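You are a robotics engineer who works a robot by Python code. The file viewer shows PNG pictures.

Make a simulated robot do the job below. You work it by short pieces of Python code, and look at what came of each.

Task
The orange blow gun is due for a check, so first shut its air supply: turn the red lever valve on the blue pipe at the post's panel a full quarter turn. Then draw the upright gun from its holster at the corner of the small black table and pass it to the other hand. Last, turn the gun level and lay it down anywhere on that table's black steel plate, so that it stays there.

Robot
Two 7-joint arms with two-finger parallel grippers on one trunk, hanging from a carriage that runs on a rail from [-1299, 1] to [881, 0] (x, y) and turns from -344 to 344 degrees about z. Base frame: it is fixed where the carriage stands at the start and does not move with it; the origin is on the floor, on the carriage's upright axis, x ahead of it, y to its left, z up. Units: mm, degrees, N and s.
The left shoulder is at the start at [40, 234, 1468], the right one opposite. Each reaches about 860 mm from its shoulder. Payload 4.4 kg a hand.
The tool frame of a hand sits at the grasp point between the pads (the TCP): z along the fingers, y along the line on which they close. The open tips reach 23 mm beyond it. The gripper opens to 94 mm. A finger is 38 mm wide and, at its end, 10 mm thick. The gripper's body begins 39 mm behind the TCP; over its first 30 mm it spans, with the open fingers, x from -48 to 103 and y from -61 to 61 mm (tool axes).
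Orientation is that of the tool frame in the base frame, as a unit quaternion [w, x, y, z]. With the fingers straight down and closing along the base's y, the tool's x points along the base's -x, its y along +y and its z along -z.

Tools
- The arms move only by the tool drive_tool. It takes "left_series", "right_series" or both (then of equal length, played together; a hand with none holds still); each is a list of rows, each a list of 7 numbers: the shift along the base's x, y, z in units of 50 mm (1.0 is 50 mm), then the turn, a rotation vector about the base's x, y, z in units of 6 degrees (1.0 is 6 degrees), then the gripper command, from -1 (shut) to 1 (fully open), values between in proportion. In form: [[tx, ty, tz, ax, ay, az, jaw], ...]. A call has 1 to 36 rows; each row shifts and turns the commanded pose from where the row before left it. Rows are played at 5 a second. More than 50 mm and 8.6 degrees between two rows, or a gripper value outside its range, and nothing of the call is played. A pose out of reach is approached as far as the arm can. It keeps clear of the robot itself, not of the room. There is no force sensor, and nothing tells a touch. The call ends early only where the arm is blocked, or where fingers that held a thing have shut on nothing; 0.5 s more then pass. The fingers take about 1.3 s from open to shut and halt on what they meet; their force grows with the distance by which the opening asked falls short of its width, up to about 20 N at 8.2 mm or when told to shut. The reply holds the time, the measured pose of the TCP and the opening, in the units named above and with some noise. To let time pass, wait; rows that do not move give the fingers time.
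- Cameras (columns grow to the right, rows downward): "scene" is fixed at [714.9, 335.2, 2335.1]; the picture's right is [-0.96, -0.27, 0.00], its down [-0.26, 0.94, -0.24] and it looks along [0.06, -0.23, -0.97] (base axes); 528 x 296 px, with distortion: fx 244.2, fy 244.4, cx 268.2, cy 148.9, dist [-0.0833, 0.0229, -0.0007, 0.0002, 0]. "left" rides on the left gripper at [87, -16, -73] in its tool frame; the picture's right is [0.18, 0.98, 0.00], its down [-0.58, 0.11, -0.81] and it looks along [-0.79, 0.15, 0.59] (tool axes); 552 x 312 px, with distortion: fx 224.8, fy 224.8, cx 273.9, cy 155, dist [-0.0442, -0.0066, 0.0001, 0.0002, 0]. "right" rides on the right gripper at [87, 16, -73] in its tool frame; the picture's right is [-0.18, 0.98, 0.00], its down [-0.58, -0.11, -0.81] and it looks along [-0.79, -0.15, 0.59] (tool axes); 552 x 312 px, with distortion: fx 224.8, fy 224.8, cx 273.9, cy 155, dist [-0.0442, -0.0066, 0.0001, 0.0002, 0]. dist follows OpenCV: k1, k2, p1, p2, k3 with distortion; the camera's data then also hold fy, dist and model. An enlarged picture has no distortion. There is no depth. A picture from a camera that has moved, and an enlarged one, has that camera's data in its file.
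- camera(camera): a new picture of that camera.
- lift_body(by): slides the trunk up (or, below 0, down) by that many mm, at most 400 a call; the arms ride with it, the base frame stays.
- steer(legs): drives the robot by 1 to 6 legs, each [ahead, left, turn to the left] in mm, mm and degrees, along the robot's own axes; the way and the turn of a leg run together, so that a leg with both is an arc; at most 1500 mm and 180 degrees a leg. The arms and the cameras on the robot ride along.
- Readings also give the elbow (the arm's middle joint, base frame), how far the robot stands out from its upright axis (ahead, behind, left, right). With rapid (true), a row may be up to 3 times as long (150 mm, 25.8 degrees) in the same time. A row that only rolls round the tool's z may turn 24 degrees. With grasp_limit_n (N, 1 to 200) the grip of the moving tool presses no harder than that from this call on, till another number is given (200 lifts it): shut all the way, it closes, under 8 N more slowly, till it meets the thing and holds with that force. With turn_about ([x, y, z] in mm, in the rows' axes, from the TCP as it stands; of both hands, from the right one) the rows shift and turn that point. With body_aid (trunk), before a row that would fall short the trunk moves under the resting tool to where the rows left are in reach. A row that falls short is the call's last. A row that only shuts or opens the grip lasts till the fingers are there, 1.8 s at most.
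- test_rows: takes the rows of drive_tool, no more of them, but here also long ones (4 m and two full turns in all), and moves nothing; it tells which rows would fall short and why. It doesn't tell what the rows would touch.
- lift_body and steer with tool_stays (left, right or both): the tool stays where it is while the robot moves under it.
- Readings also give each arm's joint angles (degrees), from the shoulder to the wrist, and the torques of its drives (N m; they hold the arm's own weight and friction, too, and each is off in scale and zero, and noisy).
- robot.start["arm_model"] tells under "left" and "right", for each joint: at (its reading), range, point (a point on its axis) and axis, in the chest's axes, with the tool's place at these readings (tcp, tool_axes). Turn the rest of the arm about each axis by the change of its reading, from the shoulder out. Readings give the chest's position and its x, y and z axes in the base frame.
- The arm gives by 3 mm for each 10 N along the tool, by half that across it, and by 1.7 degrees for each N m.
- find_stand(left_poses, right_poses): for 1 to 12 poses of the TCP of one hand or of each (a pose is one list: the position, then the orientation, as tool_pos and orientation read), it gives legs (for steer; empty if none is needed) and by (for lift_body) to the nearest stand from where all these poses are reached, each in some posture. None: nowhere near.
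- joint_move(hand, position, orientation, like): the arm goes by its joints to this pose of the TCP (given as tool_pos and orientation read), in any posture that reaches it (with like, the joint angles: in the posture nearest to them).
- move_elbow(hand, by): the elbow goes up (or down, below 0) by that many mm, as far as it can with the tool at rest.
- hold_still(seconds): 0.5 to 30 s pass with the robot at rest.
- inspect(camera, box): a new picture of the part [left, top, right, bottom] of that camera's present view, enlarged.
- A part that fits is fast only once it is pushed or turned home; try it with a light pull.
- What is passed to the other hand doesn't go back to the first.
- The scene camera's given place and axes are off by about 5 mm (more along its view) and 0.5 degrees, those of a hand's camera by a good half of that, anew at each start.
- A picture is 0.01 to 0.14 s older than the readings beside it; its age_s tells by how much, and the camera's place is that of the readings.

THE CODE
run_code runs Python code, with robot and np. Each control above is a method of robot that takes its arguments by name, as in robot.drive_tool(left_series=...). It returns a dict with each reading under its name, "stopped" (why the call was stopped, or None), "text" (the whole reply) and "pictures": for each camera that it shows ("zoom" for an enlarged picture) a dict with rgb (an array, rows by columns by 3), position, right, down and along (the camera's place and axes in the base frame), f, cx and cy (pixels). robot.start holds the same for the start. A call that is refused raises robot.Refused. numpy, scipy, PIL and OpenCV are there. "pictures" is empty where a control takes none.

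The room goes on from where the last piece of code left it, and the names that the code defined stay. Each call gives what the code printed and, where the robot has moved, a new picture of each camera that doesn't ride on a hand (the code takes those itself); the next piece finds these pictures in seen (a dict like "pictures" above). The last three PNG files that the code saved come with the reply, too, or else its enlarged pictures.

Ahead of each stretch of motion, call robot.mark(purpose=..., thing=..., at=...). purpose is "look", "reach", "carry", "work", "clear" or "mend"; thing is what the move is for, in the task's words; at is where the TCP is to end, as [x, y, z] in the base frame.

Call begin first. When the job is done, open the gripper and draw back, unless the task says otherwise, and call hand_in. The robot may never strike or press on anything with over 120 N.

Request:
begin()

```text
The code runs in /workdir/runs/start0.
t: 0.0
left_tool_pos: [473.3, -77.6, 1414.8]
left_orientation: [0.0, 0.0, 1.0, -0.001]
left_width: 93.9
left_joint angles: [95.7, 5.0, -79.5, 88.6, -84.5, 101.1, -95.3]
left_joint torques: [22.12, -0.46, 8.42, -0.79, -0.01, 0.04, -0.21]
left_elbow: [411.5, 237.5, 1509.0]
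right_tool_pos: [367.5, -411.6, 1431.8]
right_orientation: [0.001, 0.0, 1.0, -0.001]
right_width: 94.1
right_joint angles: [-5.0, 114.6, 11.7, 122.7, 114.0, -81.9, 34.6]
right_joint torques: [7.53, 12.12, 10.54, -4.15, -0.13, -0.28, 0.13]
right_elbow: [82.2, -571.8, 1629.3]
trunk travel left (down, up): [-605.0, 165.0]
robot x, y, heading: [0.1, -4.4, 0.2]
stands out: [522.0, 94.0, 305.0, 655.0]
chest position: [0.2, -0.3, 1468.7]
chest axes: [[1.0, 0.0, 0.0], [0.0, 1.0, 0.0], [0.0, 0.0, 1.0]]
at 0 s; pictures: scene
```

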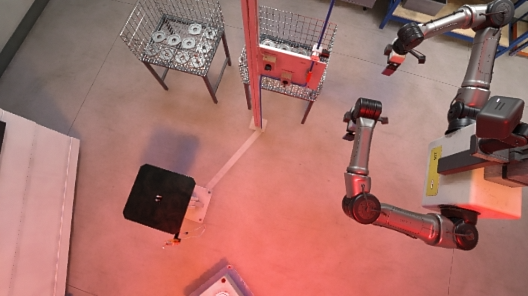

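```python
from PIL import Image
import json
print({k:(v if k not in('pictures',) else list(v.keys())) for k,v in robot.start.items()})
def sv(p,name,s=1):
    im=Image.fromarray(p['rgb'])
    if s!=1: im=im.resize((int(im.width*s),int(im.height*s)),Image.LANCZOS)
    im.save(name)
def meta(p): return {k:(np.round(v,4).tolist() if not isinstance(v,str) and v is not None else v) for k,v in p.items() if k!='rgb'}
s0=robot.camera(camera='scene')['pictures']['scene']
print(meta(s0))
z1=robot.inspect(camera='scene',box=[240,10,360,110])['pictures']['zoom']
z2=robot.inspect(camera='scene',box=[110,150,230,260])['pictures']['zoom']
print(meta(z1),z1['rgb'].shape)
sv(s0,'s0.png',3);sv(z1,'z1.png');sv(z2,'z2.png')
```

```text
{'stopped': None, 'text': 't: 0.0\nleft_tool_pos: [473.3, -77.6, 1414.8]\nleft_orientation: [0.0, 0.0, 1.0, -0.001]\nleft_width: 93.9\nleft_joint angles: [95.7, 5.0, -79.5, 88.6, -84.5, 101.1, -95.3]\nleft_joint torques: [22.12, -0.46, 8.42, -0.79, -0.01, 0.04, -0.21]\nleft_elbow: [411.5, 237.5, 1509.0]\nright_tool_pos: [367.5, -411.6, 1431.8]\nright_orientation: [0.001, 0.0, 1.0, -0.001]\nright_width: 94.1\nright_joint angles: [-5.0, 114.6, 11.7, 122.7, 114.0, -81.9, 34.6]\nright_joint torques: [7.53, 12.12, 10.54, -4.15, -0.13, -0.28, 0.13]\nright_elbow: [82.2, -571.8, 1629.3]\ntrunk travel left (down, up): [-605.0, 165.0]\nrobot x, y, heading: [0.1, -4.4, 0.2]\nstands out: [522.0, 94.0, 305.0, 655.0]\nchest position: [0.2, -0.3, 1468.7]\nchest axes: [[1.0, 0.0, 0.0], [0.0, 1.0, 0.0], [0.0, 0.0, 1.0]]', 't': 0.0, 'left_tool_pos': [473.3, -77.6, 1414.8], 'left_orientation': [0.0, 0.0, 1.0, -0.001], 'left_width': 93.9, 'left_joint angles': [95.7, 5.0, -79.5, 88.6, -84.5, 101.1, -95.3], 'left_joint torques': [22.12, -0.46, 8.42, -0.79, -0.01, 0.04, -0.21], 'left_elbow':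 [411.5, 237.5, 1509.0], 'right_tool_pos': [367.5, -411.6, 1431.8], 'right_orientation': [0.001, 0.0, 1.0, -0.001], 'right_width': 94.1, 'right_joint angles': [-5.0, 114.6, 11.7, 122.7, 114.0, -81.9, 34.6], 'right_joint torques': [7.53, 12.12, 10.54, -4.15, -0.13, -0.28, 0.13], 'right_elbow': [82.2, -571.8, 1629.3], 'trunk travel left (down, up)': [-605.0, 165.0], 'robot x, y, heading': [0.1, -4.4, 0.2], 'stands out': [522.0, 94.0, 305.0, 655.0], 'chest position': [0.2, -0.3, 1468.7], 'chest axes': [[1.0, 0.0, 0.0], [0.0, 1.0, 0.0], [0.0, 0.0, 1.0]], 'pictures': ['scene', 'right', 'left'], 'arm_model': {'left': {'at': [95.72, 5.01, -79.47, 88.61, -84.47, 101.11, -95.33], 'range': [[-66.0, 170.0], [-23.0, 147.0], [-147.0, 147.0], [2.0, 144.0], [-164.0, 164.0], [-115.0, 115.0], [-172.0, 172.0]], 'point': [[40.0, 161.4, 0.0], [40.0, 234.3, 0.0], [151.4, 244.2, 11.2], [413.3, 236.4, 43.2], [453.7, 138.1, 66.2], [473.9, -78.1, 108.9], [473.9, -78.1, 53.9]], 'axis': [[0.0, -1.0, 0.0], [-0.0997, 0.0, 0.995], [-0.9912, -0.0873, -0.0994], [0.1139, -0.182, -0.9767], [-0.0912, 0.977, -0.1927], [0.9957, 0.0929, 0.0001], [-0.0001, 0.0, 1.0]], 'slides': [False, False, False, False, False, False, False], 'tcp': [473.9, -78.1, -53.1], 'tool_axes': [[-1.0, -0.0001, -0.0001], [-0.0001, 1.0, 0.0], [0.0001, 0.0, -1.0]]}, 'right': {'at': [-5.01, 114.61, 11.69, 122.67, 113.97, -81.85, 34.55], 'range': [[-66.0, 170.0], [-23.0, 147.0], [-147.0, 147.0], [2.0, 144.0], [-164.0, 164.0], [-115.0, 115.0], [-172.0, 172.0]], 'point': [[40.0, -161.4, 0.0], [40.0, -234.4, 0.0], [44.1, -336.5, 46.6], [84.6, -572.2, 158.4], [187.2, -536.2, 156.3], [367.6, -411.8, 124.9], [367.6, -411.8, 69.9]], 'axis': [[0.0, -1.0, 0.0], [-0.9962, 0.0, 0.0874], [0.0364, -0.9092, 0.4148], [-0.124, 0.4078, 0.9046], [0.8151,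 0.5618, -0.1415], [0.5675, -0.8234, -0.0001], [0.0001, 0.0002, -1.0]], 'slides': [False, False, False, False, False, False, False], 'tcp': [367.6, -411.8, -37.1], 'tool_axes': [[-1.0, -0.0004, -0.0001], [-0.0004, 1.0, 0.0002], [0.0001, 0.0002, -1.0]]}}}
{'position': [714.9, 335.2, 2335.1], 'right': [-0.9641, -0.2656, 0.0], 'down': [-0.2578, 0.936, -0.2397], 'along': [0.0637, -0.2311, -0.9708], 'f': 244.2, 'cx': 268.2, 'cy': 148.9, 'fy': 244.4, 'dist': [-0.0833, 0.0229, -0.0007, 0.0002, 0.0], 'model': 'radial', 'age_s': 0.052}
{'position': [714.9, 335.2, 2335.1], 'right': [-0.9641, -0.2656, 0.0], 'down': [-0.2578, 0.936, -0.2397], 'along': [0.0637, -0.2311, -0.9708], 'f': 690.5, 'cx': 170.3, 'cy': 406.4, 'age_s': 0.052} (296, 528, 3)
at 0 s; pictures: s0.png, z1.png, z2.png
```

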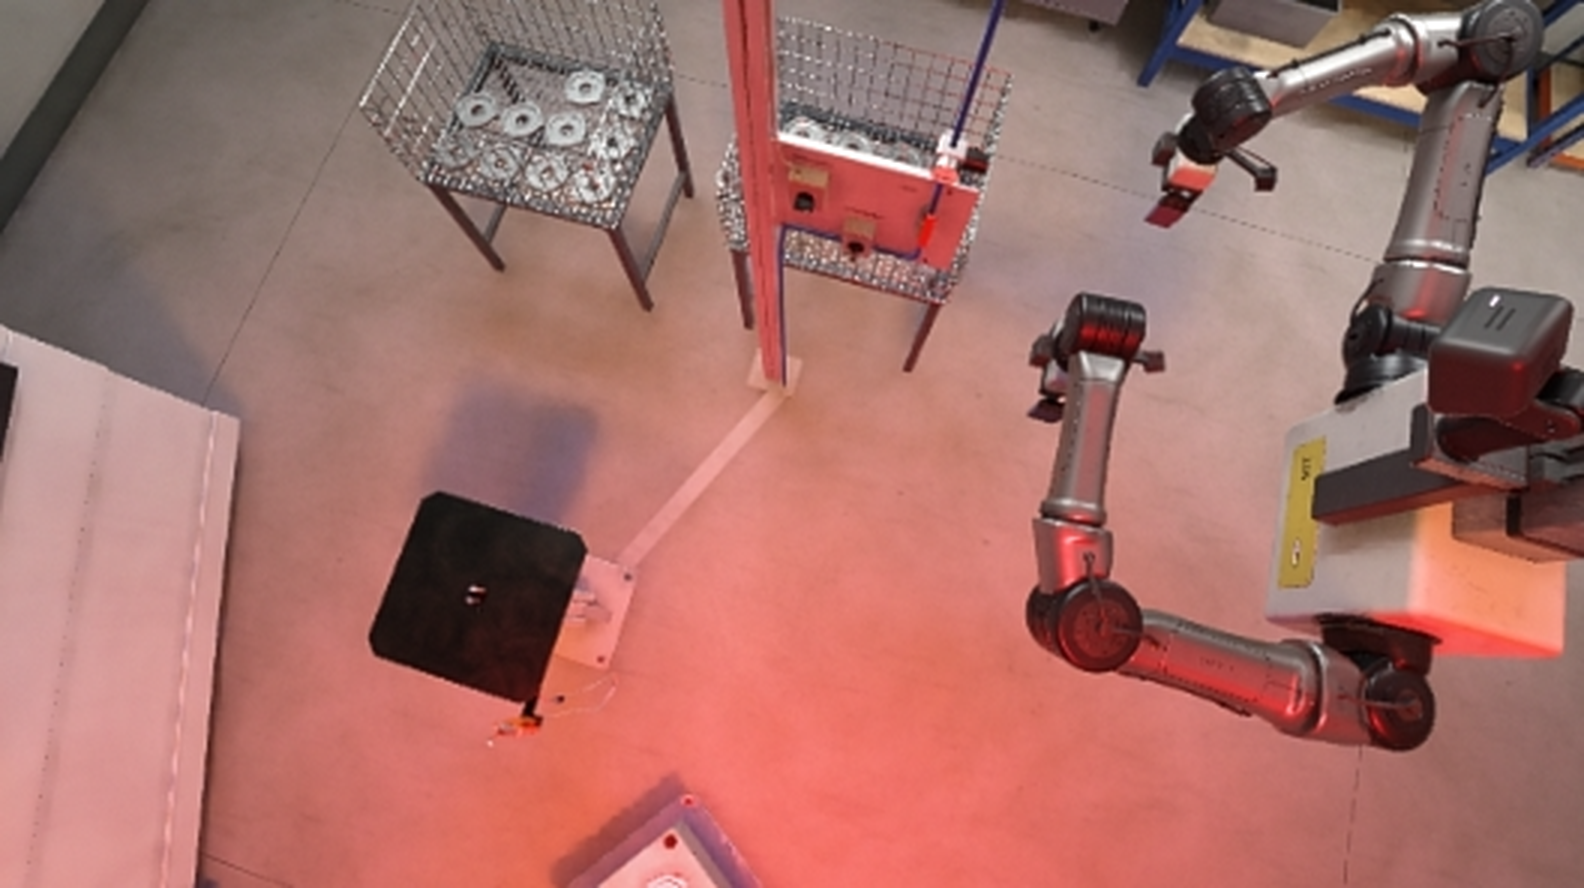

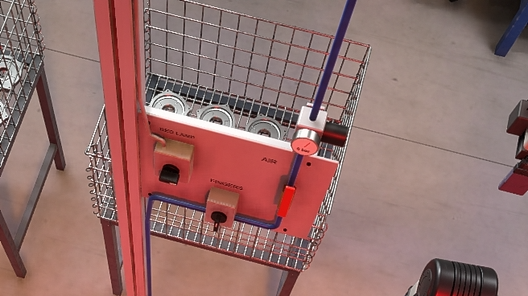

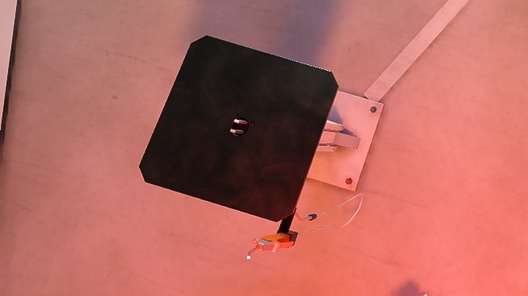

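```python
z3=robot.inspect(camera='scene',box=[290,55,330,95])['pictures']['zoom']
z4=robot.inspect(camera='scene',box=[150,220,210,260])['pictures']['zoom']
l0=robot.camera(camera='left')['pictures']['left']
r0=robot.camera(camera='right')['pictures']['right']
print(meta(z3));print(meta(z4));print(meta(l0));print(meta(r0))
sv(z3,'z3.png',2);sv(z4,'z4.png',2)
Image.fromarray(np.vstack([l0['rgb'],r0['rgb']])).resize((1104,1248),Image.LANCZOS).save('h.png')
```

```text
{'position': [714.9, 335.2, 2335.1], 'right': [-0.9641, -0.2656, 0.0], 'down': [-0.2578, 0.936, -0.2397], 'along': [0.0637, -0.2311, -0.9708], 'f': 1750.1, 'cx': -39.6, 'cy': 683.6, 'age_s': 0.052}
{'position': [714.9, 335.2, 2335.1], 'right': [-0.9641, -0.2656, 0.0], 'down': [-0.2578, 0.936, -0.2397], 'along': [0.0637, -0.2311, -0.9708], 'f': 1674.3, 'cx': 886.2, 'cy': -493.6, 'age_s': 0.052}
{'position': [386.8, -94.0, 1488.9], 'right': [-0.184, 0.9829, 0.0003], 'down': [0.5818, 0.1087, 0.806], 'along': [0.7923, 0.1485, -0.5918], 'f': 224.8, 'cx': 273.9, 'cy': 155.0, 'fy': 224.8, 'dist': [-0.0442, -0.0066, 0.0001, 0.0002, 0.0], 'model': 'radial', 'age_s': 0.054}
{'position': [279.9, -396.2, 1503.2], 'right': [0.1849, 0.9828, -0.0011], 'down': [0.5814, -0.1084, 0.8064], 'along': [0.7924, -0.1497, -0.5914], 'f': 224.8, 'cx': 273.9, 'cy': 155.0, 'fy': 224.8, 'dist': [-0.0442, -0.0066, 0.0001, 0.0002, 0.0], 'model': 'radial', 'age_s': 0.049}
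at 0 s; pictures: z3.png, z4.png, h.png
```

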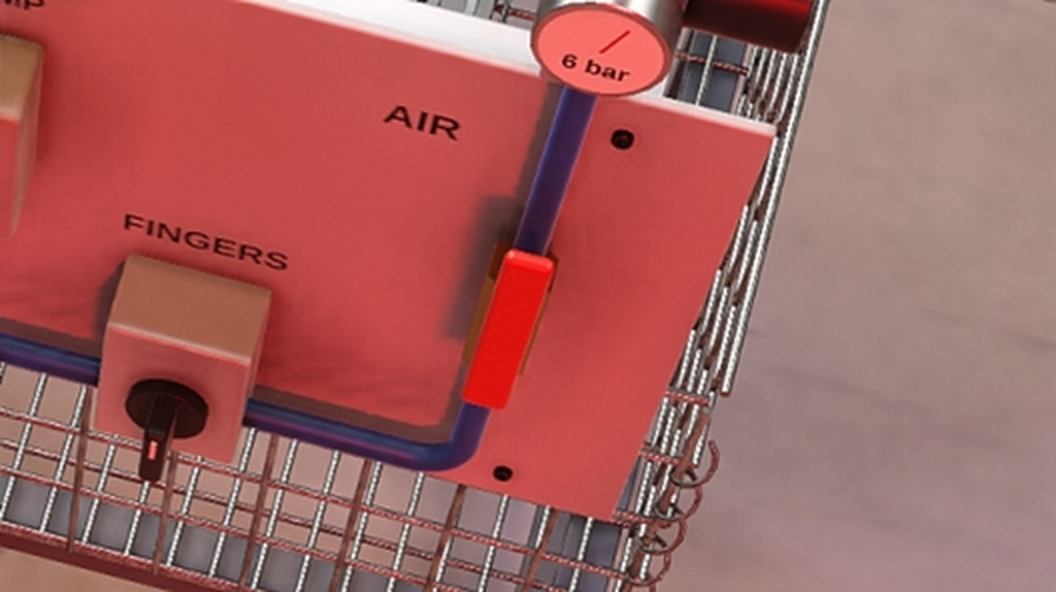

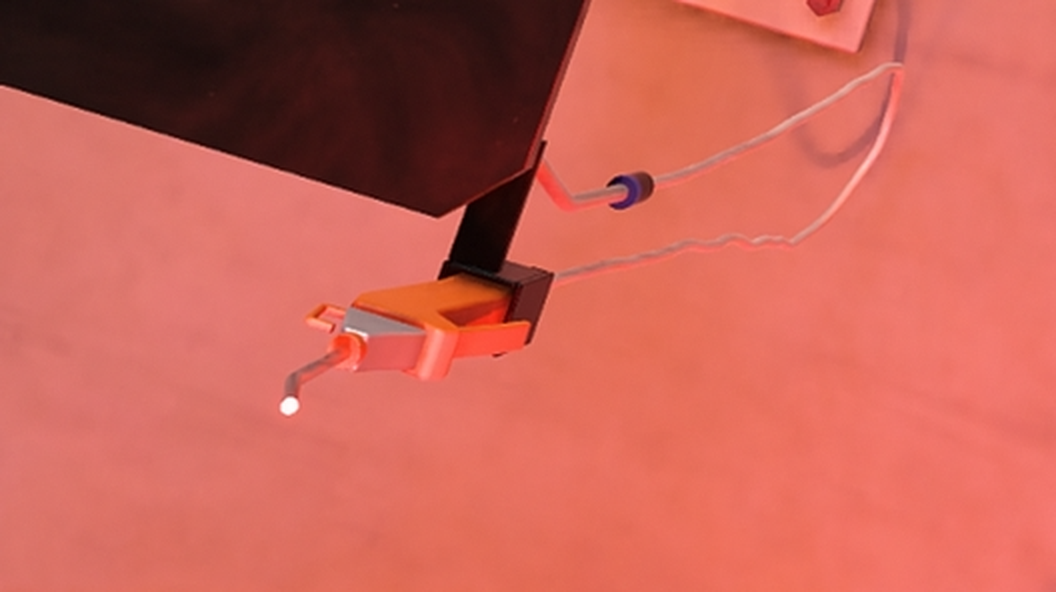

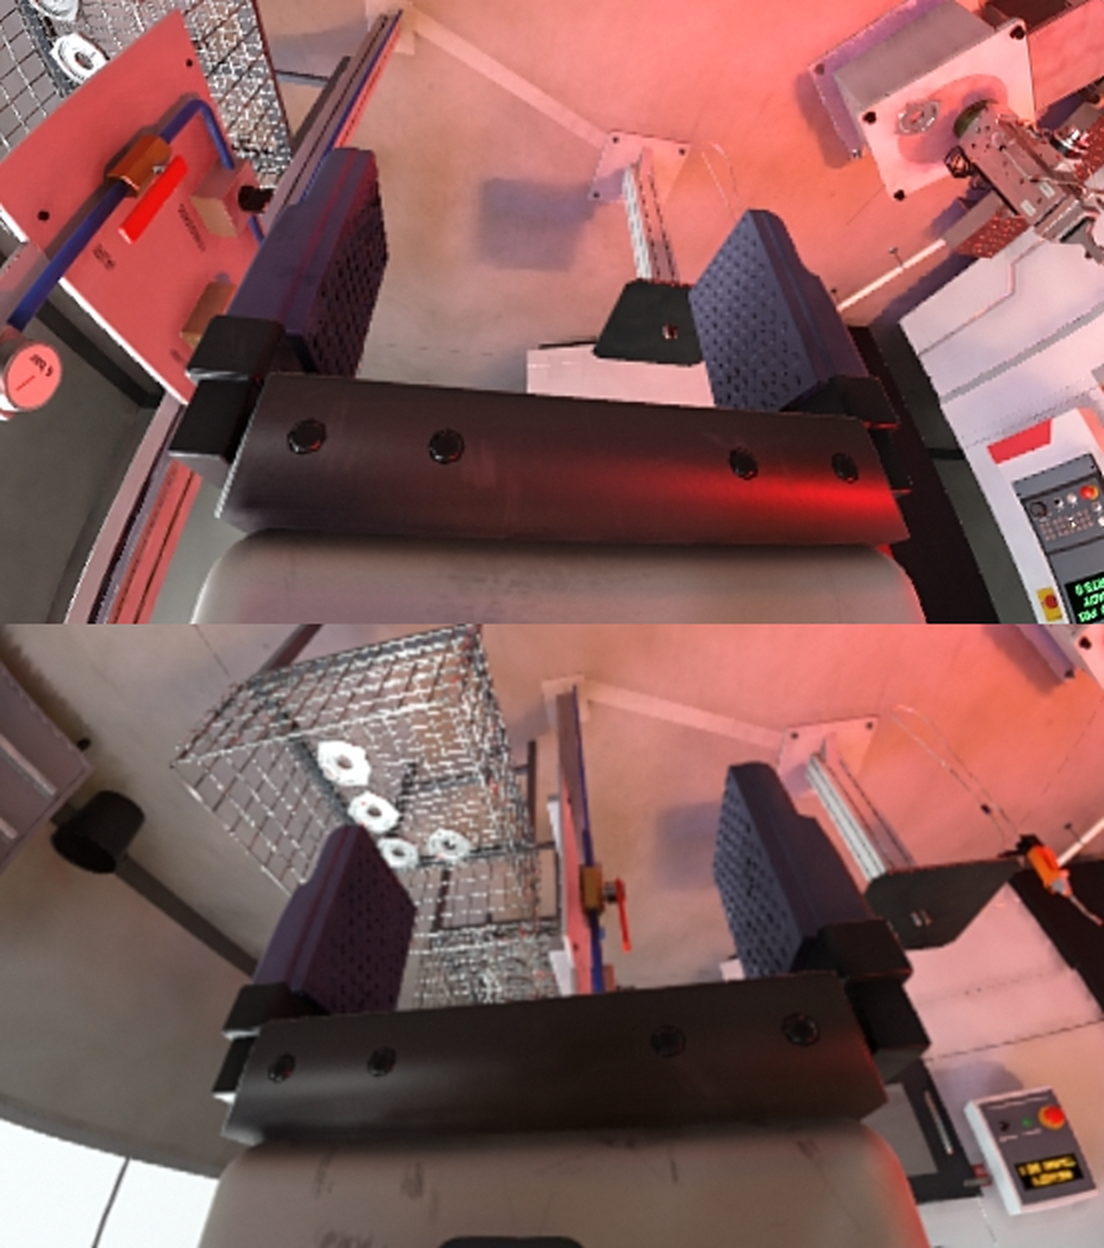

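```python
zl=robot.inspect(camera='left',box=[30,45,130,135])['pictures']['zoom']
zr=robot.inspect(camera='right',box=[265,105,335,175])['pictures']['zoom']
zg=robot.inspect(camera='right',box=[482,90,552,160])['pictures']['zoom']
for p in (zl,zr,zg): print(meta(p),p['rgb'].shape)
sv(zl,'zl.png',2);sv(zr,'zr.png',2);sv(zg,'zg.png',2)
```

```text
{'position': [386.8, -94.0, 1488.9], 'right': [-0.184, 0.9829, 0.0003], 'down': [0.5818, 0.1087, 0.806], 'along': [0.7923, 0.1485, -0.5918], 'f': 696.7, 'cx': 922.7, 'cy': 377.6, 'age_s': 0.054} (315, 552, 3)
{'position': [279.9, -396.2, 1503.2], 'right': [0.1849, 0.9828, -0.0011], 'down': [0.5814, -0.1084, 0.8064], 'along': [0.7924, -0.1497, -0.5914], 'f': 1004.4, 'cx': 158.7, 'cy': 224.6, 'age_s': 0.049} (315, 552, 3)
{'position': [279.9, -396.2, 1503.2], 'right': [0.1849, 0.9828, -0.0011], 'down': [0.5814, -0.1084, 0.8064], 'along': [0.7924, -0.1497, -0.5914], 'f': 890.9, 'cx': -783.1, 'cy': 292.7, 'age_s': 0.049} (315, 552, 3)
at 0 s; pictures: zl.png, zr.png, zg.png
```

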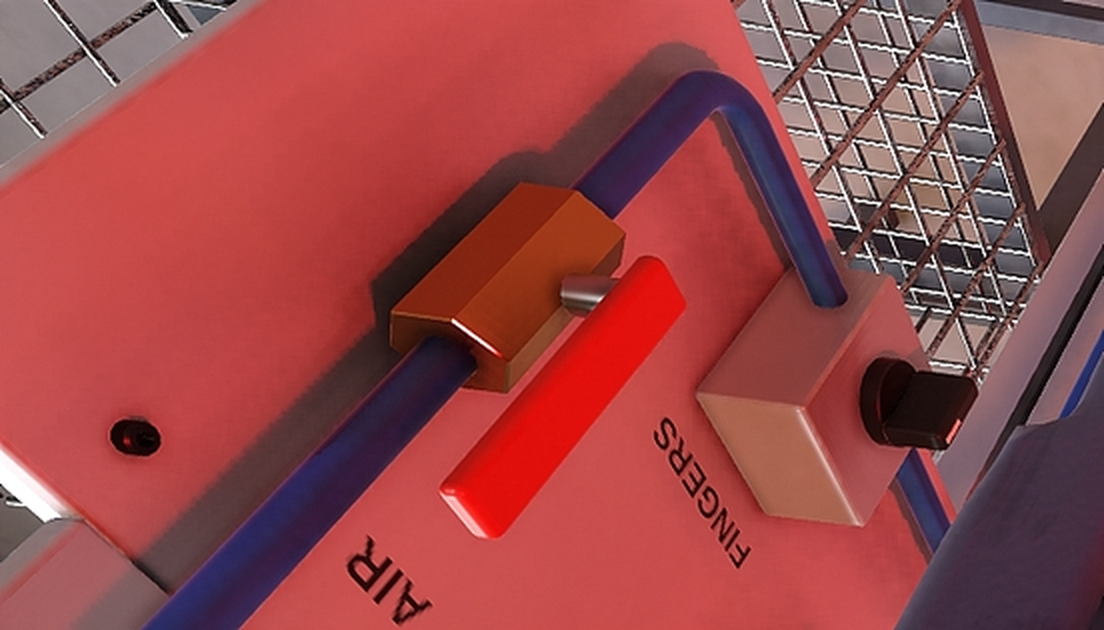

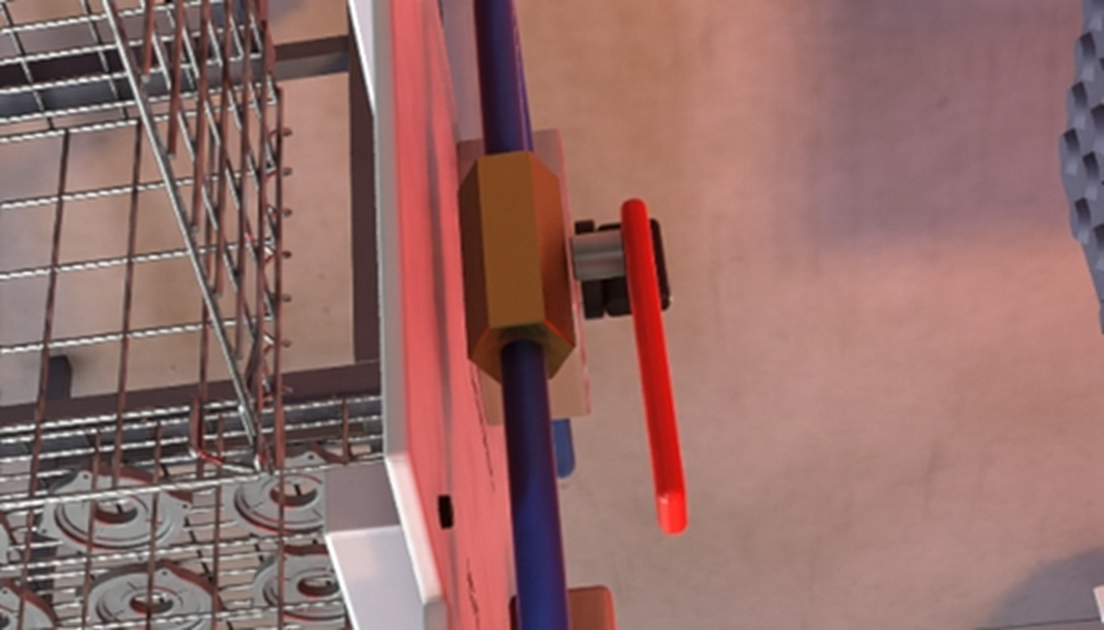

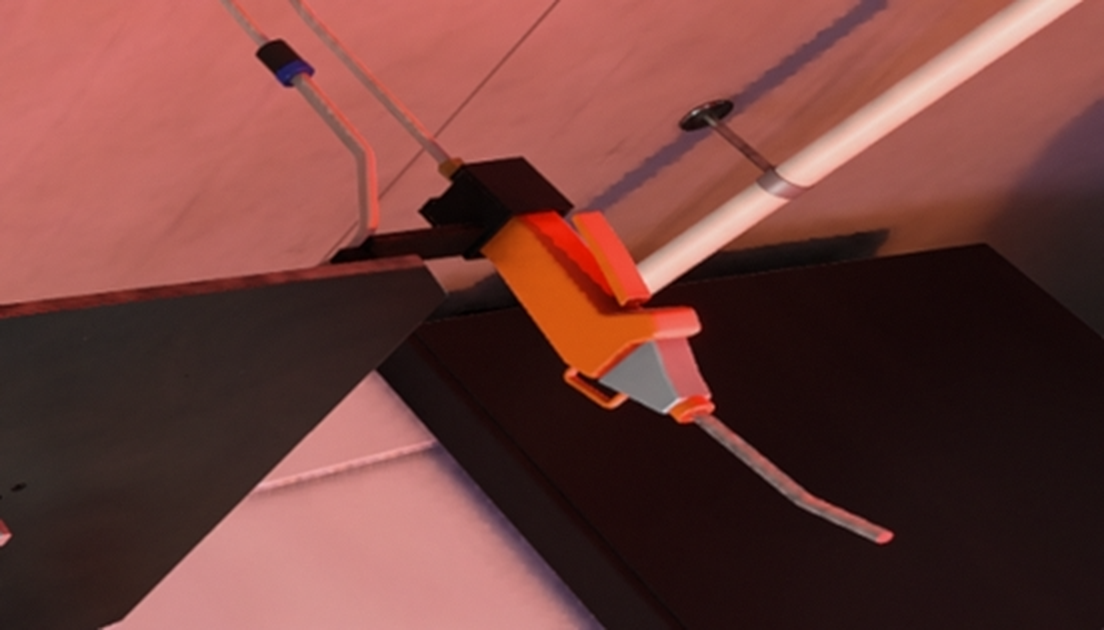

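```python
import cv2
from scipy.spatial.transform import Rotation as R
def ray(p,u,v,s=1):
    u=(u+0.5)/s-0.5; v=(v+0.5)/s-0.5
    if p.get('dist') is not None:
        K=np.array([[p['f'],0,p['cx']],[0,p.get('fy',p['f']),p['cy']],[0,0,1]])
        x,y=cv2.undistortPoints(np.array([[[u,v]]],float),K,np.array(p['dist'],float))[0,0]
    else:
        x=(u-p['cx'])/p['f'];y=(v-p['cy'])/p['f']
    d=np.array(p['along'])+x*np.array(p['right'])+y*np.array(p['down'])
    return np.array(p['position'],float),d/np.linalg.norm(d)
def tri(*rays):
    A=np.zeros((3,3));b=np.zeros(3)
    for o,d in rays:
        M=np.eye(3)-np.outer(d,d);A+=M;b+=M@o
    X=np.linalg.solve(A,b)
    return np.round(X,1),[round(float(np.linalg.norm(np.cross(X-o,d))),1) for o,d in rays]
def proj(p,X,s=1):
    d=np.array(X,float)-np.array(p['position'])
    x=d@p['right']/(d@p['along']);y=d@p['down']/(d@p['along'])
    if p.get('dist') is not None:
        k1,k2,p1,p2,k3=p['dist'];r2=x*x+y*y;f=1+k1*r2+k2*r2*r2
        x,y=x*f+2*p1*x*y+p2*(r2+2*x*x),y*f+p1*(r2+2*y*y)+2*p2*x*y
    return np.array([(p['cx']+p['f']*x+.5)*s-.5,(p['cy']+p.get('fy',p['f'])*y+.5)*s-.5])
def onpl(r,ax,val):
    o,d=r;return np.round(o+d*(val-o[ax])/d[ax],1)
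print('lever top',tri(ray(zl,470,513,2),ray(zr,672,512,2),ray(z3,530,257,2)))
print('lever bot',tri(ray(zl,668,280,2),ray(zr,636,210,2),ray(z3,483,404,2)))
print('screw top',tri(ray(zl,138,437,2),ray(zr,448,511,2),ray(z3,622,139,2)))
print('stem base',tri(ray(zl,570,296,2),ray(zr,573,256,2)))
print('knob',tri(ray(zl,962,412,2),ray(z3,153,452,2)))
print('nozzle tip',tri(ray(zg,886,537,2),ray(z4,289,405,2)))
print('nozzle base',tri(ray(zg,697,415,2),ray(z4,343,352,2)))
print('horn',tri(ray(zg,680,320,2),ray(z4,435,352,2)))
print('blue ring',tri(ray(zg,297,75,2),ray(z4,622,192,2)))
print('table corner',tri(ray(zg,424,266,2),ray(z4,528,166,2)),tri(ray(zg,446,295,2),ray(z4,438,217,2)))
```

```text
lever top (array([ 688.3, -383. , 1229.9]), [5.7, 3.6, 7.5])
lever bot (array([ 689.5, -382.6, 1130.5]), [7.3, 3.6, 8.9])
screw top (array([ 666.8, -434.1, 1237.2]), [6.1, 4.1, 8.6])
stem base (array([ 688.4, -404.5, 1147.6]), [3.2, 3.2])
knob (array([ 809.9, -367.6, 1050.3]), [4.0, 4.0])
nozzle tip (array([1211.9,  692.8,  947.5]), [0.6, 0.6])
nozzle base (array([1235.1,  693.8,  844.4]), [0.2, 0.2])
horn (array([1211.1,  696. ,  797.7]), [2.7, 2.7])
blue ring (array([1229.6,  656.7,  548.5]), [0.7, 0.7])
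table corner (array([1224.8,  625.5,  724.3]), [0.0, 0.0]) (array([1257. ,  657.6,  722.4]), [0.2, 0.2])
at 0 s; pictures: none, as the robot has not moved
```

```python
zt=robot.inspect(camera='left',box=[280,55,400,195])['pictures']['zoom']
zt2=robot.inspect(camera='right',box=[420,90,552,180])['pictures']['zoom']
zm=robot.inspect(camera='left',box=[390,0,552,150])['pictures']['zoom']
sv(zt,'zt.png',2);sv(zt2,'zt2.png',2);sv(zm,'zm.png',2)
for uv in [(206,36),(331,71),(338,84),(293,213),(279,220),(145,181),(139,166),(192,42),(239,127)]:
    print(uv,onpl(ray(z2,*uv),2,723))
```

```text
(206, 36) [1598.7  274.2  723. ]
(331, 71) [1252.8  273.8  723. ]
(338, 84) [1224.2  300.6  723. ]
(293, 213) [1225.1  626.8  723. ]
(279, 220) [1252.3  651.1  723. ]
(145, 181) [1604.6  653.4  723. ]
(139, 166) [1633.6  624.2  723. ]
(192, 42) [1627.9  298.7  723. ]
(239, 127) [1429.   469.2  723. ]
at 0 s; pictures: zt.png, zt2.png, zm.png
```

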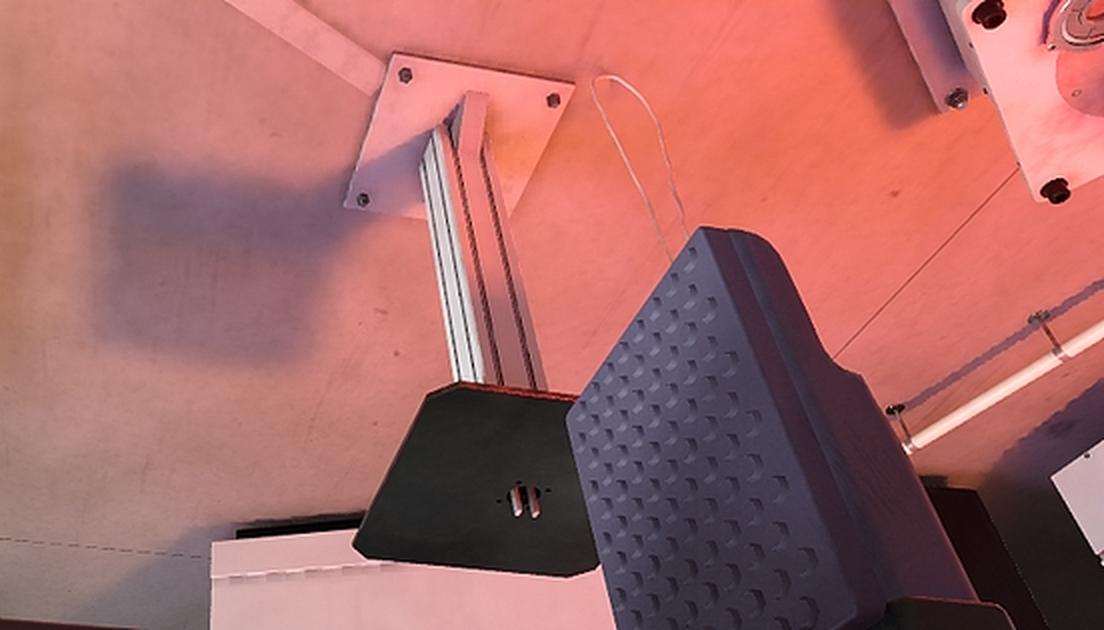

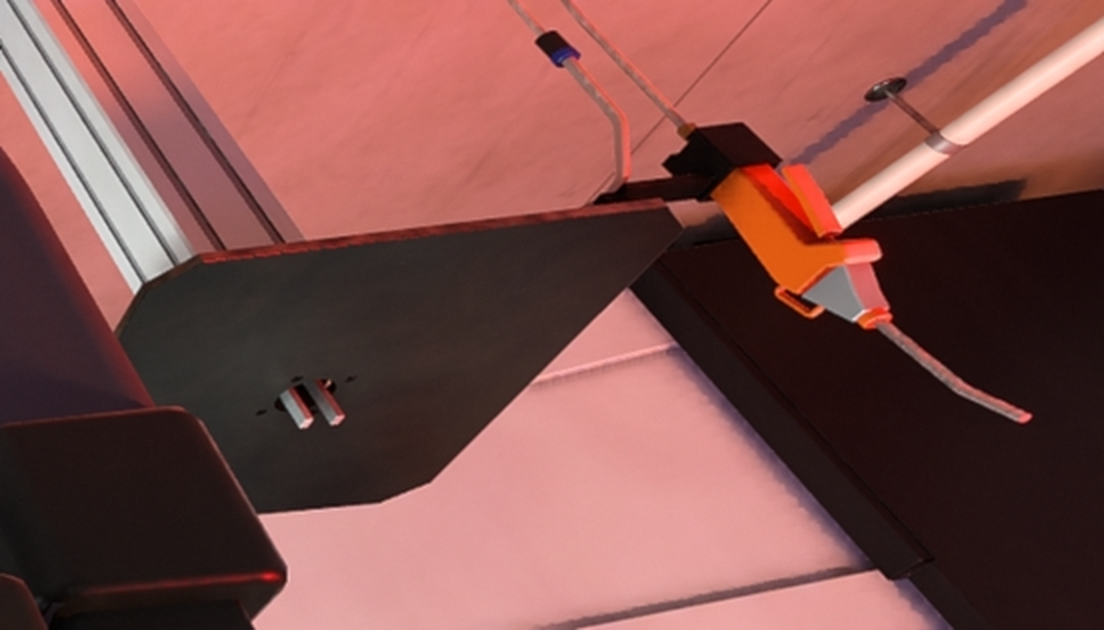

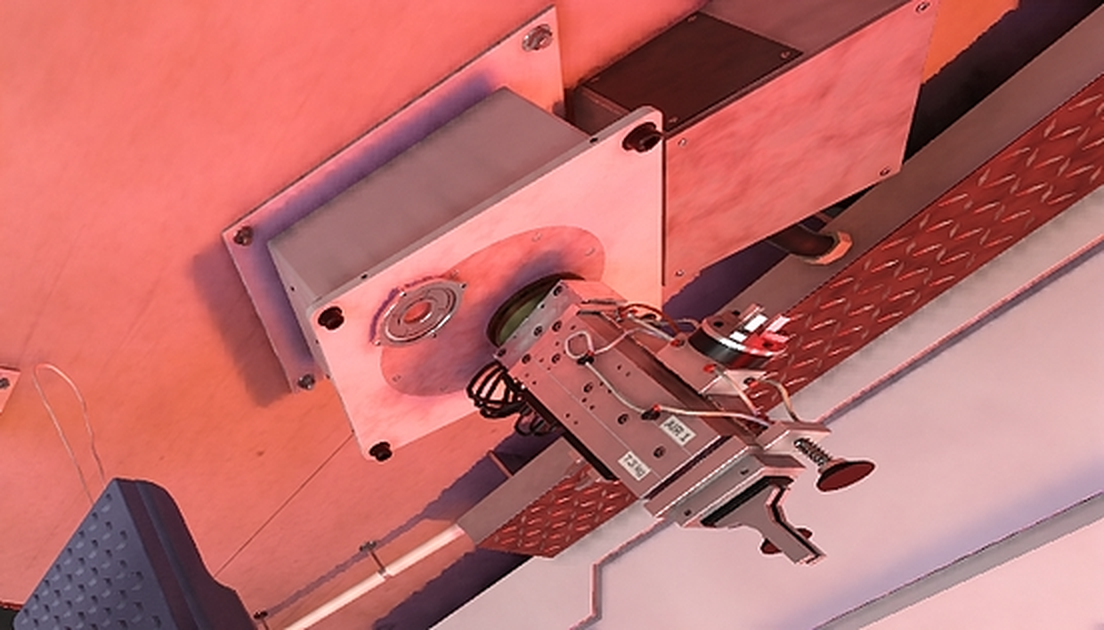

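```python
print('pedestal bolt',tri(ray(zm,331,318,2),ray(s0,671,841,3)))
print('floor bolt',tri(ray(zm,243,236,2),ray(s0,688,801,3)))
X,_=tri(ray(zm,331,318,2),ray(s0,671,841,3))
for uv in [(380,450),(642,137),(540,320)]: print(onpl(ray(zm,*uv,2),2,X[2]))
c=onpl(ray(zm,540,320,2),2,X[2])
for uv in [(815,555),(850,475),(770,325)]: print('tool top',onpl(ray(zm,*uv,2),1,c[1]))
print('post base',onpl(ray(s0,775,375,3),2,0))
print('gauge',tri(ray(l0,28,375,2),ray(z3,602,50,2)))
for uv in [(775,128),(612,518)]: print('panel corner',onpl(ray(z3,*uv,2),1,-437))
print('reg knob',onpl(ray(z1,346,133),1,-420))
AM=robot.start['arm_model']
def fk(hand,q,chest=np.zeros(3),Rc=np.eye(3)):
    m=AM[hand];Rm=np.eye(3);t=np.zeros(3);pts=[];axs=[]
    for i in range(7):
        p=np.array(m['point'][i]);a=np.array(m['axis'][i]);a=a/np.linalg.norm(a)
        pts.append(Rm@p+t);axs.append(Rm@a)
        Ri=cv2.Rodrigues(a*np.radians(q[i]-m['at'][i]))[0]
        t=t+Rm@(p-Ri@p);Rm=Rm@Ri
    T=np.array(m['tool_axes']).T
    return Rc@(Rm@np.array(m['tcp'])+t)+chest,Rc@Rm@T,np.array(pts)@Rc.T+chest,np.array(axs)@Rc.T
for h in('left','right'):
    p,Rt,pts,axs=fk(h,[0]*7);print(h,np.round(p),np.round(Rt,2),np.round(pts),np.round(axs,2),sep='\n')
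zg2=robot.inspect(camera='scene',box=[158,230,188,252])['pictures']['zoom']
zg3=robot.inspect(camera='right',box=[500,100,545,142])['pictures']['zoom']
sv(zg2,'a.png',2);sv(zg3,'b.png',2)
```

```text
pedestal bolt (array([901.6, 964.5, 276.3]), [7.7, 7.7])
floor bolt (array([915.4, 935.4, -37.7]), [7.5, 7.5])
[1123.7 1285.7  276.3]
[ 575.5 1195.   276.3]
[ 831.8 1327.1  276.3]
tool top [ 823.5 1327.1  838.4]
tool top [ 747.8 1327.1  772.9]
tool top [ 682.2 1327.1  544.1]
post base [1034.4 -436.3    0. ]
gauge (array([ 682.1, -372.8, 1363.8]), [6.9, 6.9])
panel corner [ 616.3 -437.  1244.7]
panel corner [ 618.2 -437.   955.3]
reg knob [ 625.1 -420.  1346.8]
left
[  40.  234. -862.]
[[-1. -0.  0.]
 [-0.  1. -0.]
 [-0. -0. -1.]]
[[  40.  161.    0.]
 [  40.  234.    0.]
 [  40.  234. -112.]
 [  71.  234. -374.]
 [  40.  234. -479.]
 [  40.  234. -700.]
 [  40.  234. -755.]]
[[ 0. -1.  0.]
 [ 1.  0.  0.]
 [-0.  0.  1.]
 [-0. -1.  0.]
 [-0.  0.  1.]
 [-0. -1.  0.]
 [-0.  0.  1.]]
right
[  40. -234. -862.]
[[-1. -0. -0.]
 [-0.  1. -0.]
 [ 0. -0. -1.]]
[[  40. -161.    0.]
 [  40. -234.    0.]
 [  40. -234. -112.]
 [  71. -234. -374.]
 [  40. -234. -479.]
 [  40. -234. -700.]
 [  40. -234. -755.]]
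[[ 0. -1.  0.]
 [-1.  0.  0.]
 [-0.  0. -1.]
 [ 0. -1.  0.]
 [-0. -0. -1.]
 [ 0. -1.  0.]
 [-0. -0. -1.]]
at 0 s; pictures: a.png, b.png
```

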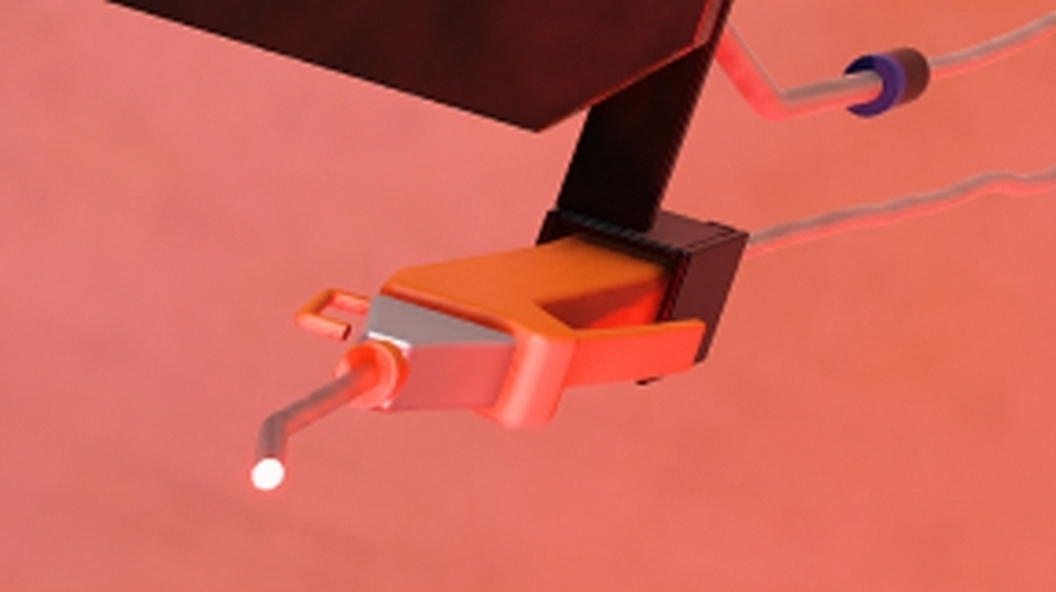

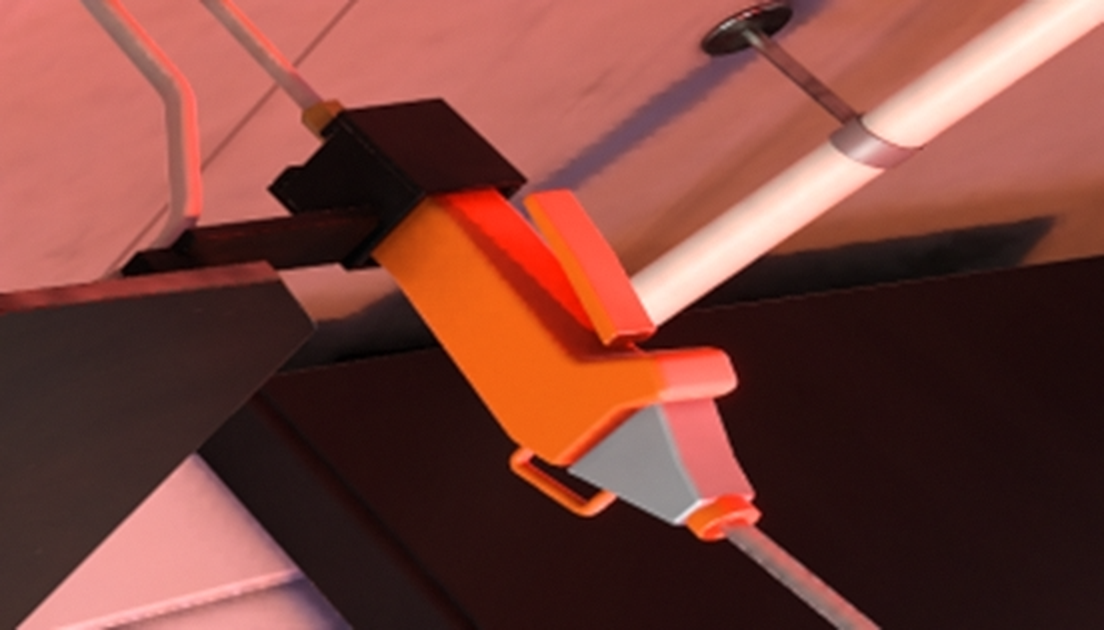

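```python
def rect(p,o,eu,ev,nu,nv,step):
    U,V=np.meshgrid(np.arange(nu),np.arange(nv))
    X=np.array(o,float)+U[...,None]*step*np.array(eu,float)+V[...,None]*step*np.array(ev,float)
    uv=proj(p,X.reshape(-1,3)).T.reshape(nv,nu,2).astype(np.float32)
    return cv2.remap(p['rgb'],uv[...,0],uv[...,1],cv2.INTER_CUBIC)
def grid(im,u0,du,v0,dv,step,g=20):
    im=im.copy()
    for k in range(0,int(im.shape[1]*step),g):
        x=int(k/step);cv2.line(im,(x,0),(x,im.shape[0]),(0,255,255),1);cv2.putText(im,str(u0+du*k),(x+2,12),0,0.4,(255,255,255),1)
    for k in range(0,int(im.shape[0]*step),g):
        y=int(k/step);cv2.line(im,(0,y),(im.shape[1],y),(0,255,255),1);cv2.putText(im,str(v0+dv*k),(2,y-2),0,0.4,(255,255,255),1)
    return im
a=grid(rect(zg3,[1180,682,880],[1,0,0],[0,0,-1],560,1040,.25),1180,1,880,-1,.25)
b=grid(rect(zg2,[1180,682,880],[1,0,0],[0,0,-1],560,1040,.25),1180,1,880,-1,.25)
Image.fromarray(np.hstack([a,b])).save('a.png')
for n,a_,b_ in [('holster top front -y',(421,194),(684,257)),('holster top front +y',(526,181),(643,384)),('holster bot front -y',(345,110),(748,234)),('holster top back -y',(345,266),(552,211)),('trigger low -y',(530,195),(703,325)),('horn -y',(664,380),(545,335))]:
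    print(n,tri(ray(zg3,*a_,2),ray(zg2,*b_,2)))
```

```text
holster top front -y (array([1218.6,  681.2,  697.7]), [0.2, 0.2])
holster top front +y (array([1217.6,  712.2,  698.5]), [0.3, 0.3])
holster bot front -y (array([1217. ,  680.9,  655.1]), [0.8, 0.8])
holster top back -y (array([1254.7,  680.1,  697.1]), [0.5, 0.5])
trigger low -y (array([1201.8,  690.7,  718.6]), [0.3, 0.3])
horn -y (array([1212. ,  685.9,  798.6]), [1.6, 1.6])
at 0 s; pictures: a.png
```

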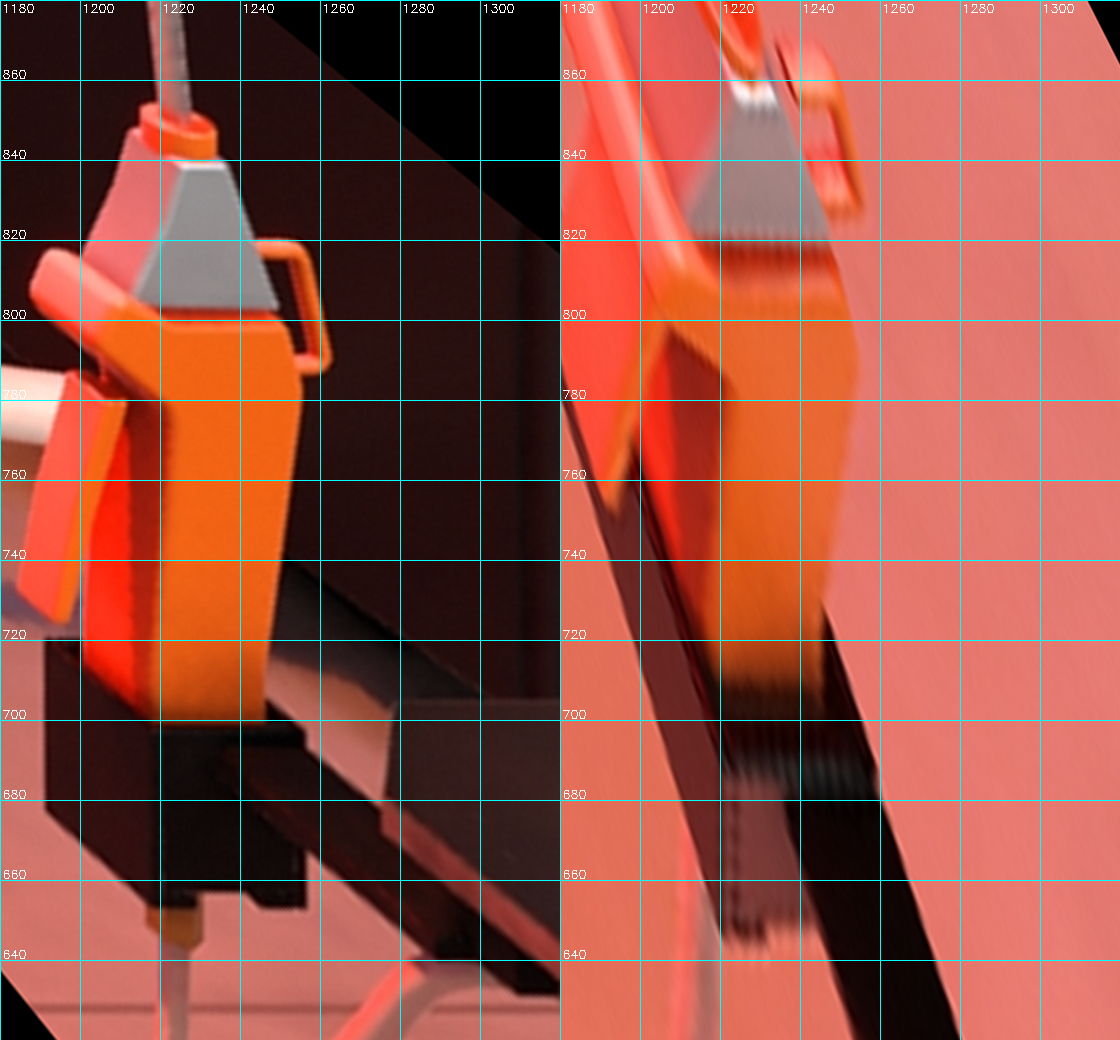

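```python
from scipy.optimize import least_squares
def Rz(a): return R.from_euler('z',a,degrees=True).as_matrix()
def frame(z,x):
    z=np.array(z,float);z/=np.linalg.norm(z);x=np.array(x,float);x-=z*(x@z);x/=np.linalg.norm(x)
    return np.column_stack([x,np.cross(z,x),z])
def quat(M):
    q=R.from_matrix(M).as_quat();return [float(q[3]),*map(float,q[:3])]
def mat(q): return R.from_quat([q[1],q[2],q[3],q[0]]).as_matrix()
def ik(hand,P,M,chest,hd,q0,w=0.02):
    rg=np.array(AM[hand]['range']);Rc=Rz(hd);q0=np.clip(np.array(q0,float),rg[:,0]+1,rg[:,1]-1)
    def f(q):
        p,Rt,_,_=fk(hand,q,np.array(chest,float),Rc)
        return np.r_[p-P,300*cv2.Rodrigues(Rt@M.T)[0].ravel(),w*(q-q0)]
    def J(q):
        p,Rt,pts,axs=fk(hand,q,np.array(chest,float),Rc)
        return np.vstack([np.cross(axs,p-pts).T*np.pi/180,300*axs.T*np.pi/180,w*np.eye(7)])
    s=least_squares(f,q0,J,bounds=(rg[:,0],rg[:,1]),max_nfev=60)
    return s.x,np.linalg.norm(s.fun[:6])
def sols(hand,P,M,chest,hd,n=25,show=6):
    rg=np.array(AM[hand]['range']);rng=np.random.default_rng(0);out=[]
    for i in range(n):
        q,e=ik(hand,np.array(P,float),M,chest,hd,rng.uniform(rg[:,0],rg[:,1])*0.8)
        if e<1 and all(np.abs(q-o[1]).max()>20 for o in out):
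            out.append((min((q-rg[:,0]).min(),(rg[:,1]-q).min()),q))
    out.sort(key=lambda o:-o[0])
    for m,q in out[:show]: print('  ',round(m),np.round(q),np.round(fk(hand,q,np.array(chest,float),Rz(hd))[2][3]))
    return out
for up in (1,-1):
    print('right valve cam',up);sols('right',[688,-375,1200],frame([0,-1,0],[0,0,up]),[60,0,1250],0)
    print('left valve cam',up);sols('left',[688,-375,1200],frame([0,-1,0],[0,0,up]),[120,0,1400],-30)
for up in (1,-1):
    print('left gun',up);sols('left',[1228,696,785],frame([1,0,0],[0,0,up]),[875,0,980],55)
    print('right gun',up);sols('right',[1200,600,900],frame([0,1,0],[0,0,up]),[875,0,980],55)
print('lay');sols('right',[1320,380,748],frame([0,0,-1],[-1,0,0]),[875,0,980],55)
```

```text
right valve cam 1
   18 [50. -5.  4. 76. 84. 88. 54.] [ 406. -203. 1034.]
   15 [  50.   -8.    9.   76. -100.  -84. -125.] [ 406. -184. 1037.]
   4 [  54.   15.  -26.   76.  -68. -111. -123.] [ 412. -317. 1058.]
   0 [  56.  -23.   32.   76. -123.  -67. -119.] [ 406. -103. 1076.]
   0 [ 56.  18. -33.  76. 118. 115.  60.] [ 414. -337. 1071.]
   0 [ 56. -23.  32.  76.  57.  67.  61.] [ 406. -103. 1076.]
left valve cam 1
   42 [  66.   19.  -82.   71.   18.   12. -130.] [ 608.   99. 1255.]
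   42 [  78.   19. -104.   71. -112.  -21.   16.] [ 625.   86. 1316.]
   41 [ 59.  18. -69.  71. -28.  13. -93.] [ 591.   99. 1220.]
   37 [ 52.  14. -55.  71. -61.  19. -71.] [ 567.   90. 1186.]
   31 [ 45.   8. -40.  71. -82.  28. -62.] [ 533.   71. 1154.]
   18 [  38.   -5.  -15.   71. -103.   46.  -64.] [ 469.   18. 1126.]
right valve cam -1
   7 [  52.  -16.   20.   76. -111.  -75.   57.] [ 405. -142. 1052.]
   2 [  55.   16.  -29.   76.  115.  113. -122.] [ 413. -326. 1063.]
   0 [  56.   18.  -33.   76.  -62. -115.   60.] [ 414. -337. 1071.]
   0 [ 114.   19. -147.   76. -119.  115.  -50.] [ 440. -338. 1373.]
   0 [ 114.   19. -147.   76.   61. -115.  130.] [ 440. -338. 1373.]
   0 [  56.  -23.   32.   76.   57.   67. -119.] [ 406. -103. 1076.]
left valve cam -1
   43 [ 72.  20. -93.  71.  50.  16.  26.] [ 619.   95. 1287.]
   42 [ 64.  19. -78.  71.   6.  12.  59.] [ 604.  100. 1246.]
   40 [ 57.  17. -65.  71. -40.  14.  96.] [ 584.   97. 1210.]
   26 [  87.   15. -121.   71.   86.   31.   10.] [ 626.   64. 1363.]
   26 [ 42.   3. -30.  71. -92.  36. 118.] [ 507.   52. 1138.]
   24 [ 40.   1. -25.  71.  85. -39. -62.] [ 495.   42. 1133.]
left gun 1
   44 [  72.   22.  -86.   46.   12.   33. -116.] [810. 511. 869.]
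   42 [ 61.  19. -55.  46. -32.  35. -95.] [815. 489. 820.]
   36 [ 55.  13. -34.  46. -60.  42. -85.] [833. 466. 792.]
   33 [ 54.  10. -26.  46. 111. -45.  97.] [843. 457. 784.]
   30 [  83.   20. -117.   46. -127.  -40.   47.] [827. 518. 920.]
   28 [ 52.   5. -11.  46. -84.  51. -81.] [863. 440. 775.]
right gun 1
   39 [ 82.  16. -91.  86. -13. -35. -83.] [1360.  154.  927.]
   37 [  68.   14.  -71.   86.   -5.  -33. -110.] [1341.  147.  852.]
   32 [  57.    9.  -55.   86.    3.  -32. -136.] [1302.  146.  793.]
   27 [ 101.   11. -120.   86.  -19.  -42.  -49.] [1338.  175. 1036.]
   5 [ 40. -15. -18.  86.  18. -39. 167.] [1148.  167.  724.]
   3 [  46.   -3.  -34.   86.   13.  -35. -169.] [1224.  154.  740.]
left gun -1
   44 [ 73.  22. -90.  46.  18.  34.  61.] [811. 513. 876.]
   44 [ 66.  21. -71.  46. -10.  33.  75.] [810. 502. 844.]
   41 [ 60.  18. -53.  46. -35.  36.  86.] [816. 487. 817.]
   36 [  81.   21. -111.   46.   45.   38.   49.] [822. 518. 910.]
   29 [ 52.   6. -14.  46. -81.  50.  99.] [859. 443. 776.]
   26 [ 52.   3.  -5.  46.  90. -54. -81.] [873. 433. 773.]
right gun -1
   39 [ 80.  16. -89.  86. -13. -35.  94.] [1359.  153.  919.]
   38 [ 70.  15. -74.  86.  -6. -33.  73.] [1345.  147.  860.]
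   32 [ 58.   9. -55.  86.   3. -32.  45.] [1304.  146.  795.]
   14 [ 42.  -9. -25.  86.  16. -37.  -3.] [1183.  161.  728.]
   0 [  88.   16. -100.   86.  164.   37.  -72.] [1360.  159.  961.]
   0 [  38.  -23.   -9.   86. -160.   42.  153.] [1101.  177.  729.]
lay
   38 [  95.   30. -109.   90.  -86.   73.  -66.] [1418.   81. 1000.]
   33 [  98.   29. -114.   90.   97.  -70.  113.] [1414.   85. 1015.]
   19 [  72.   31.  -75.   90. -105.   96.  -68.] [1412.   67.  886.]
   0 [ 117.   14. -147.   90.  127.  -46.  102.] [1348.  132. 1122.]
   0 [  54.   22.  -45.   90.   53. -115.  102.] [1359.   79.  789.]
at 0 s; pictures: none, as the robot has not moved
```

```python
def show(r):
    global last
    last=r
    print('stopped:',r['stopped']);print(r['text'])
robot.mark(purpose='reach',thing='red lever valve',at=[688,-375,1200])
r=robot.steer(legs=[[168.3,29.7,-20]]);show(r)
l1=robot.camera(camera='left')['pictures']['left']
r1=robot.camera(camera='right')['pictures']['right']
Image.fromarray(np.vstack([l1['rgb'],r1['rgb']])).resize((1104,1248),Image.LANCZOS).save('h.png')
```

```text
stopped: None
t: 1.7
left_tool_pos: [586.7, -236.5, 1415.0]
left_orientation: [0.0, 0.174, 0.985, 0.0]
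left_width: 93.9
left_joint angles: [95.7, 5.0, -79.5, 88.6, -84.5, 101.1, -95.3]
left_joint torques: [22.04, 0.02, 8.55, -0.61, -0.04, -0.02, -0.22]
left_elbow: [637.8, 77.5, 1511.0]
right_tool_pos: [372.1, -513.6, 1431.4]
right_orientation: [0.0, 0.175, 0.985, 0.0]
right_width: 94.1
right_joint angles: [-5.0, 114.6, 11.7, 122.7, 114.0, -81.9, 34.6]
right_joint torques: [6.88, 12.05, 9.65, -4.02, -0.12, -0.35, 0.1]
right_elbow: [52.9, -565.7, 1626.8]
trunk travel left (down, up): [-605.0, 165.0]
robot x, y, heading: [169.8, -3.2, -20.1]
stands out: [522.0, 94.0, 305.0, 655.0]
chest position: [169.2, 0.5, 1467.1]
chest axes: [[0.939, -0.3439, 0.0], [0.3439, 0.939, 0.0001], [0.0, -0.0001, 1.0]]
at 2 s; pictures: scene, h.png
```

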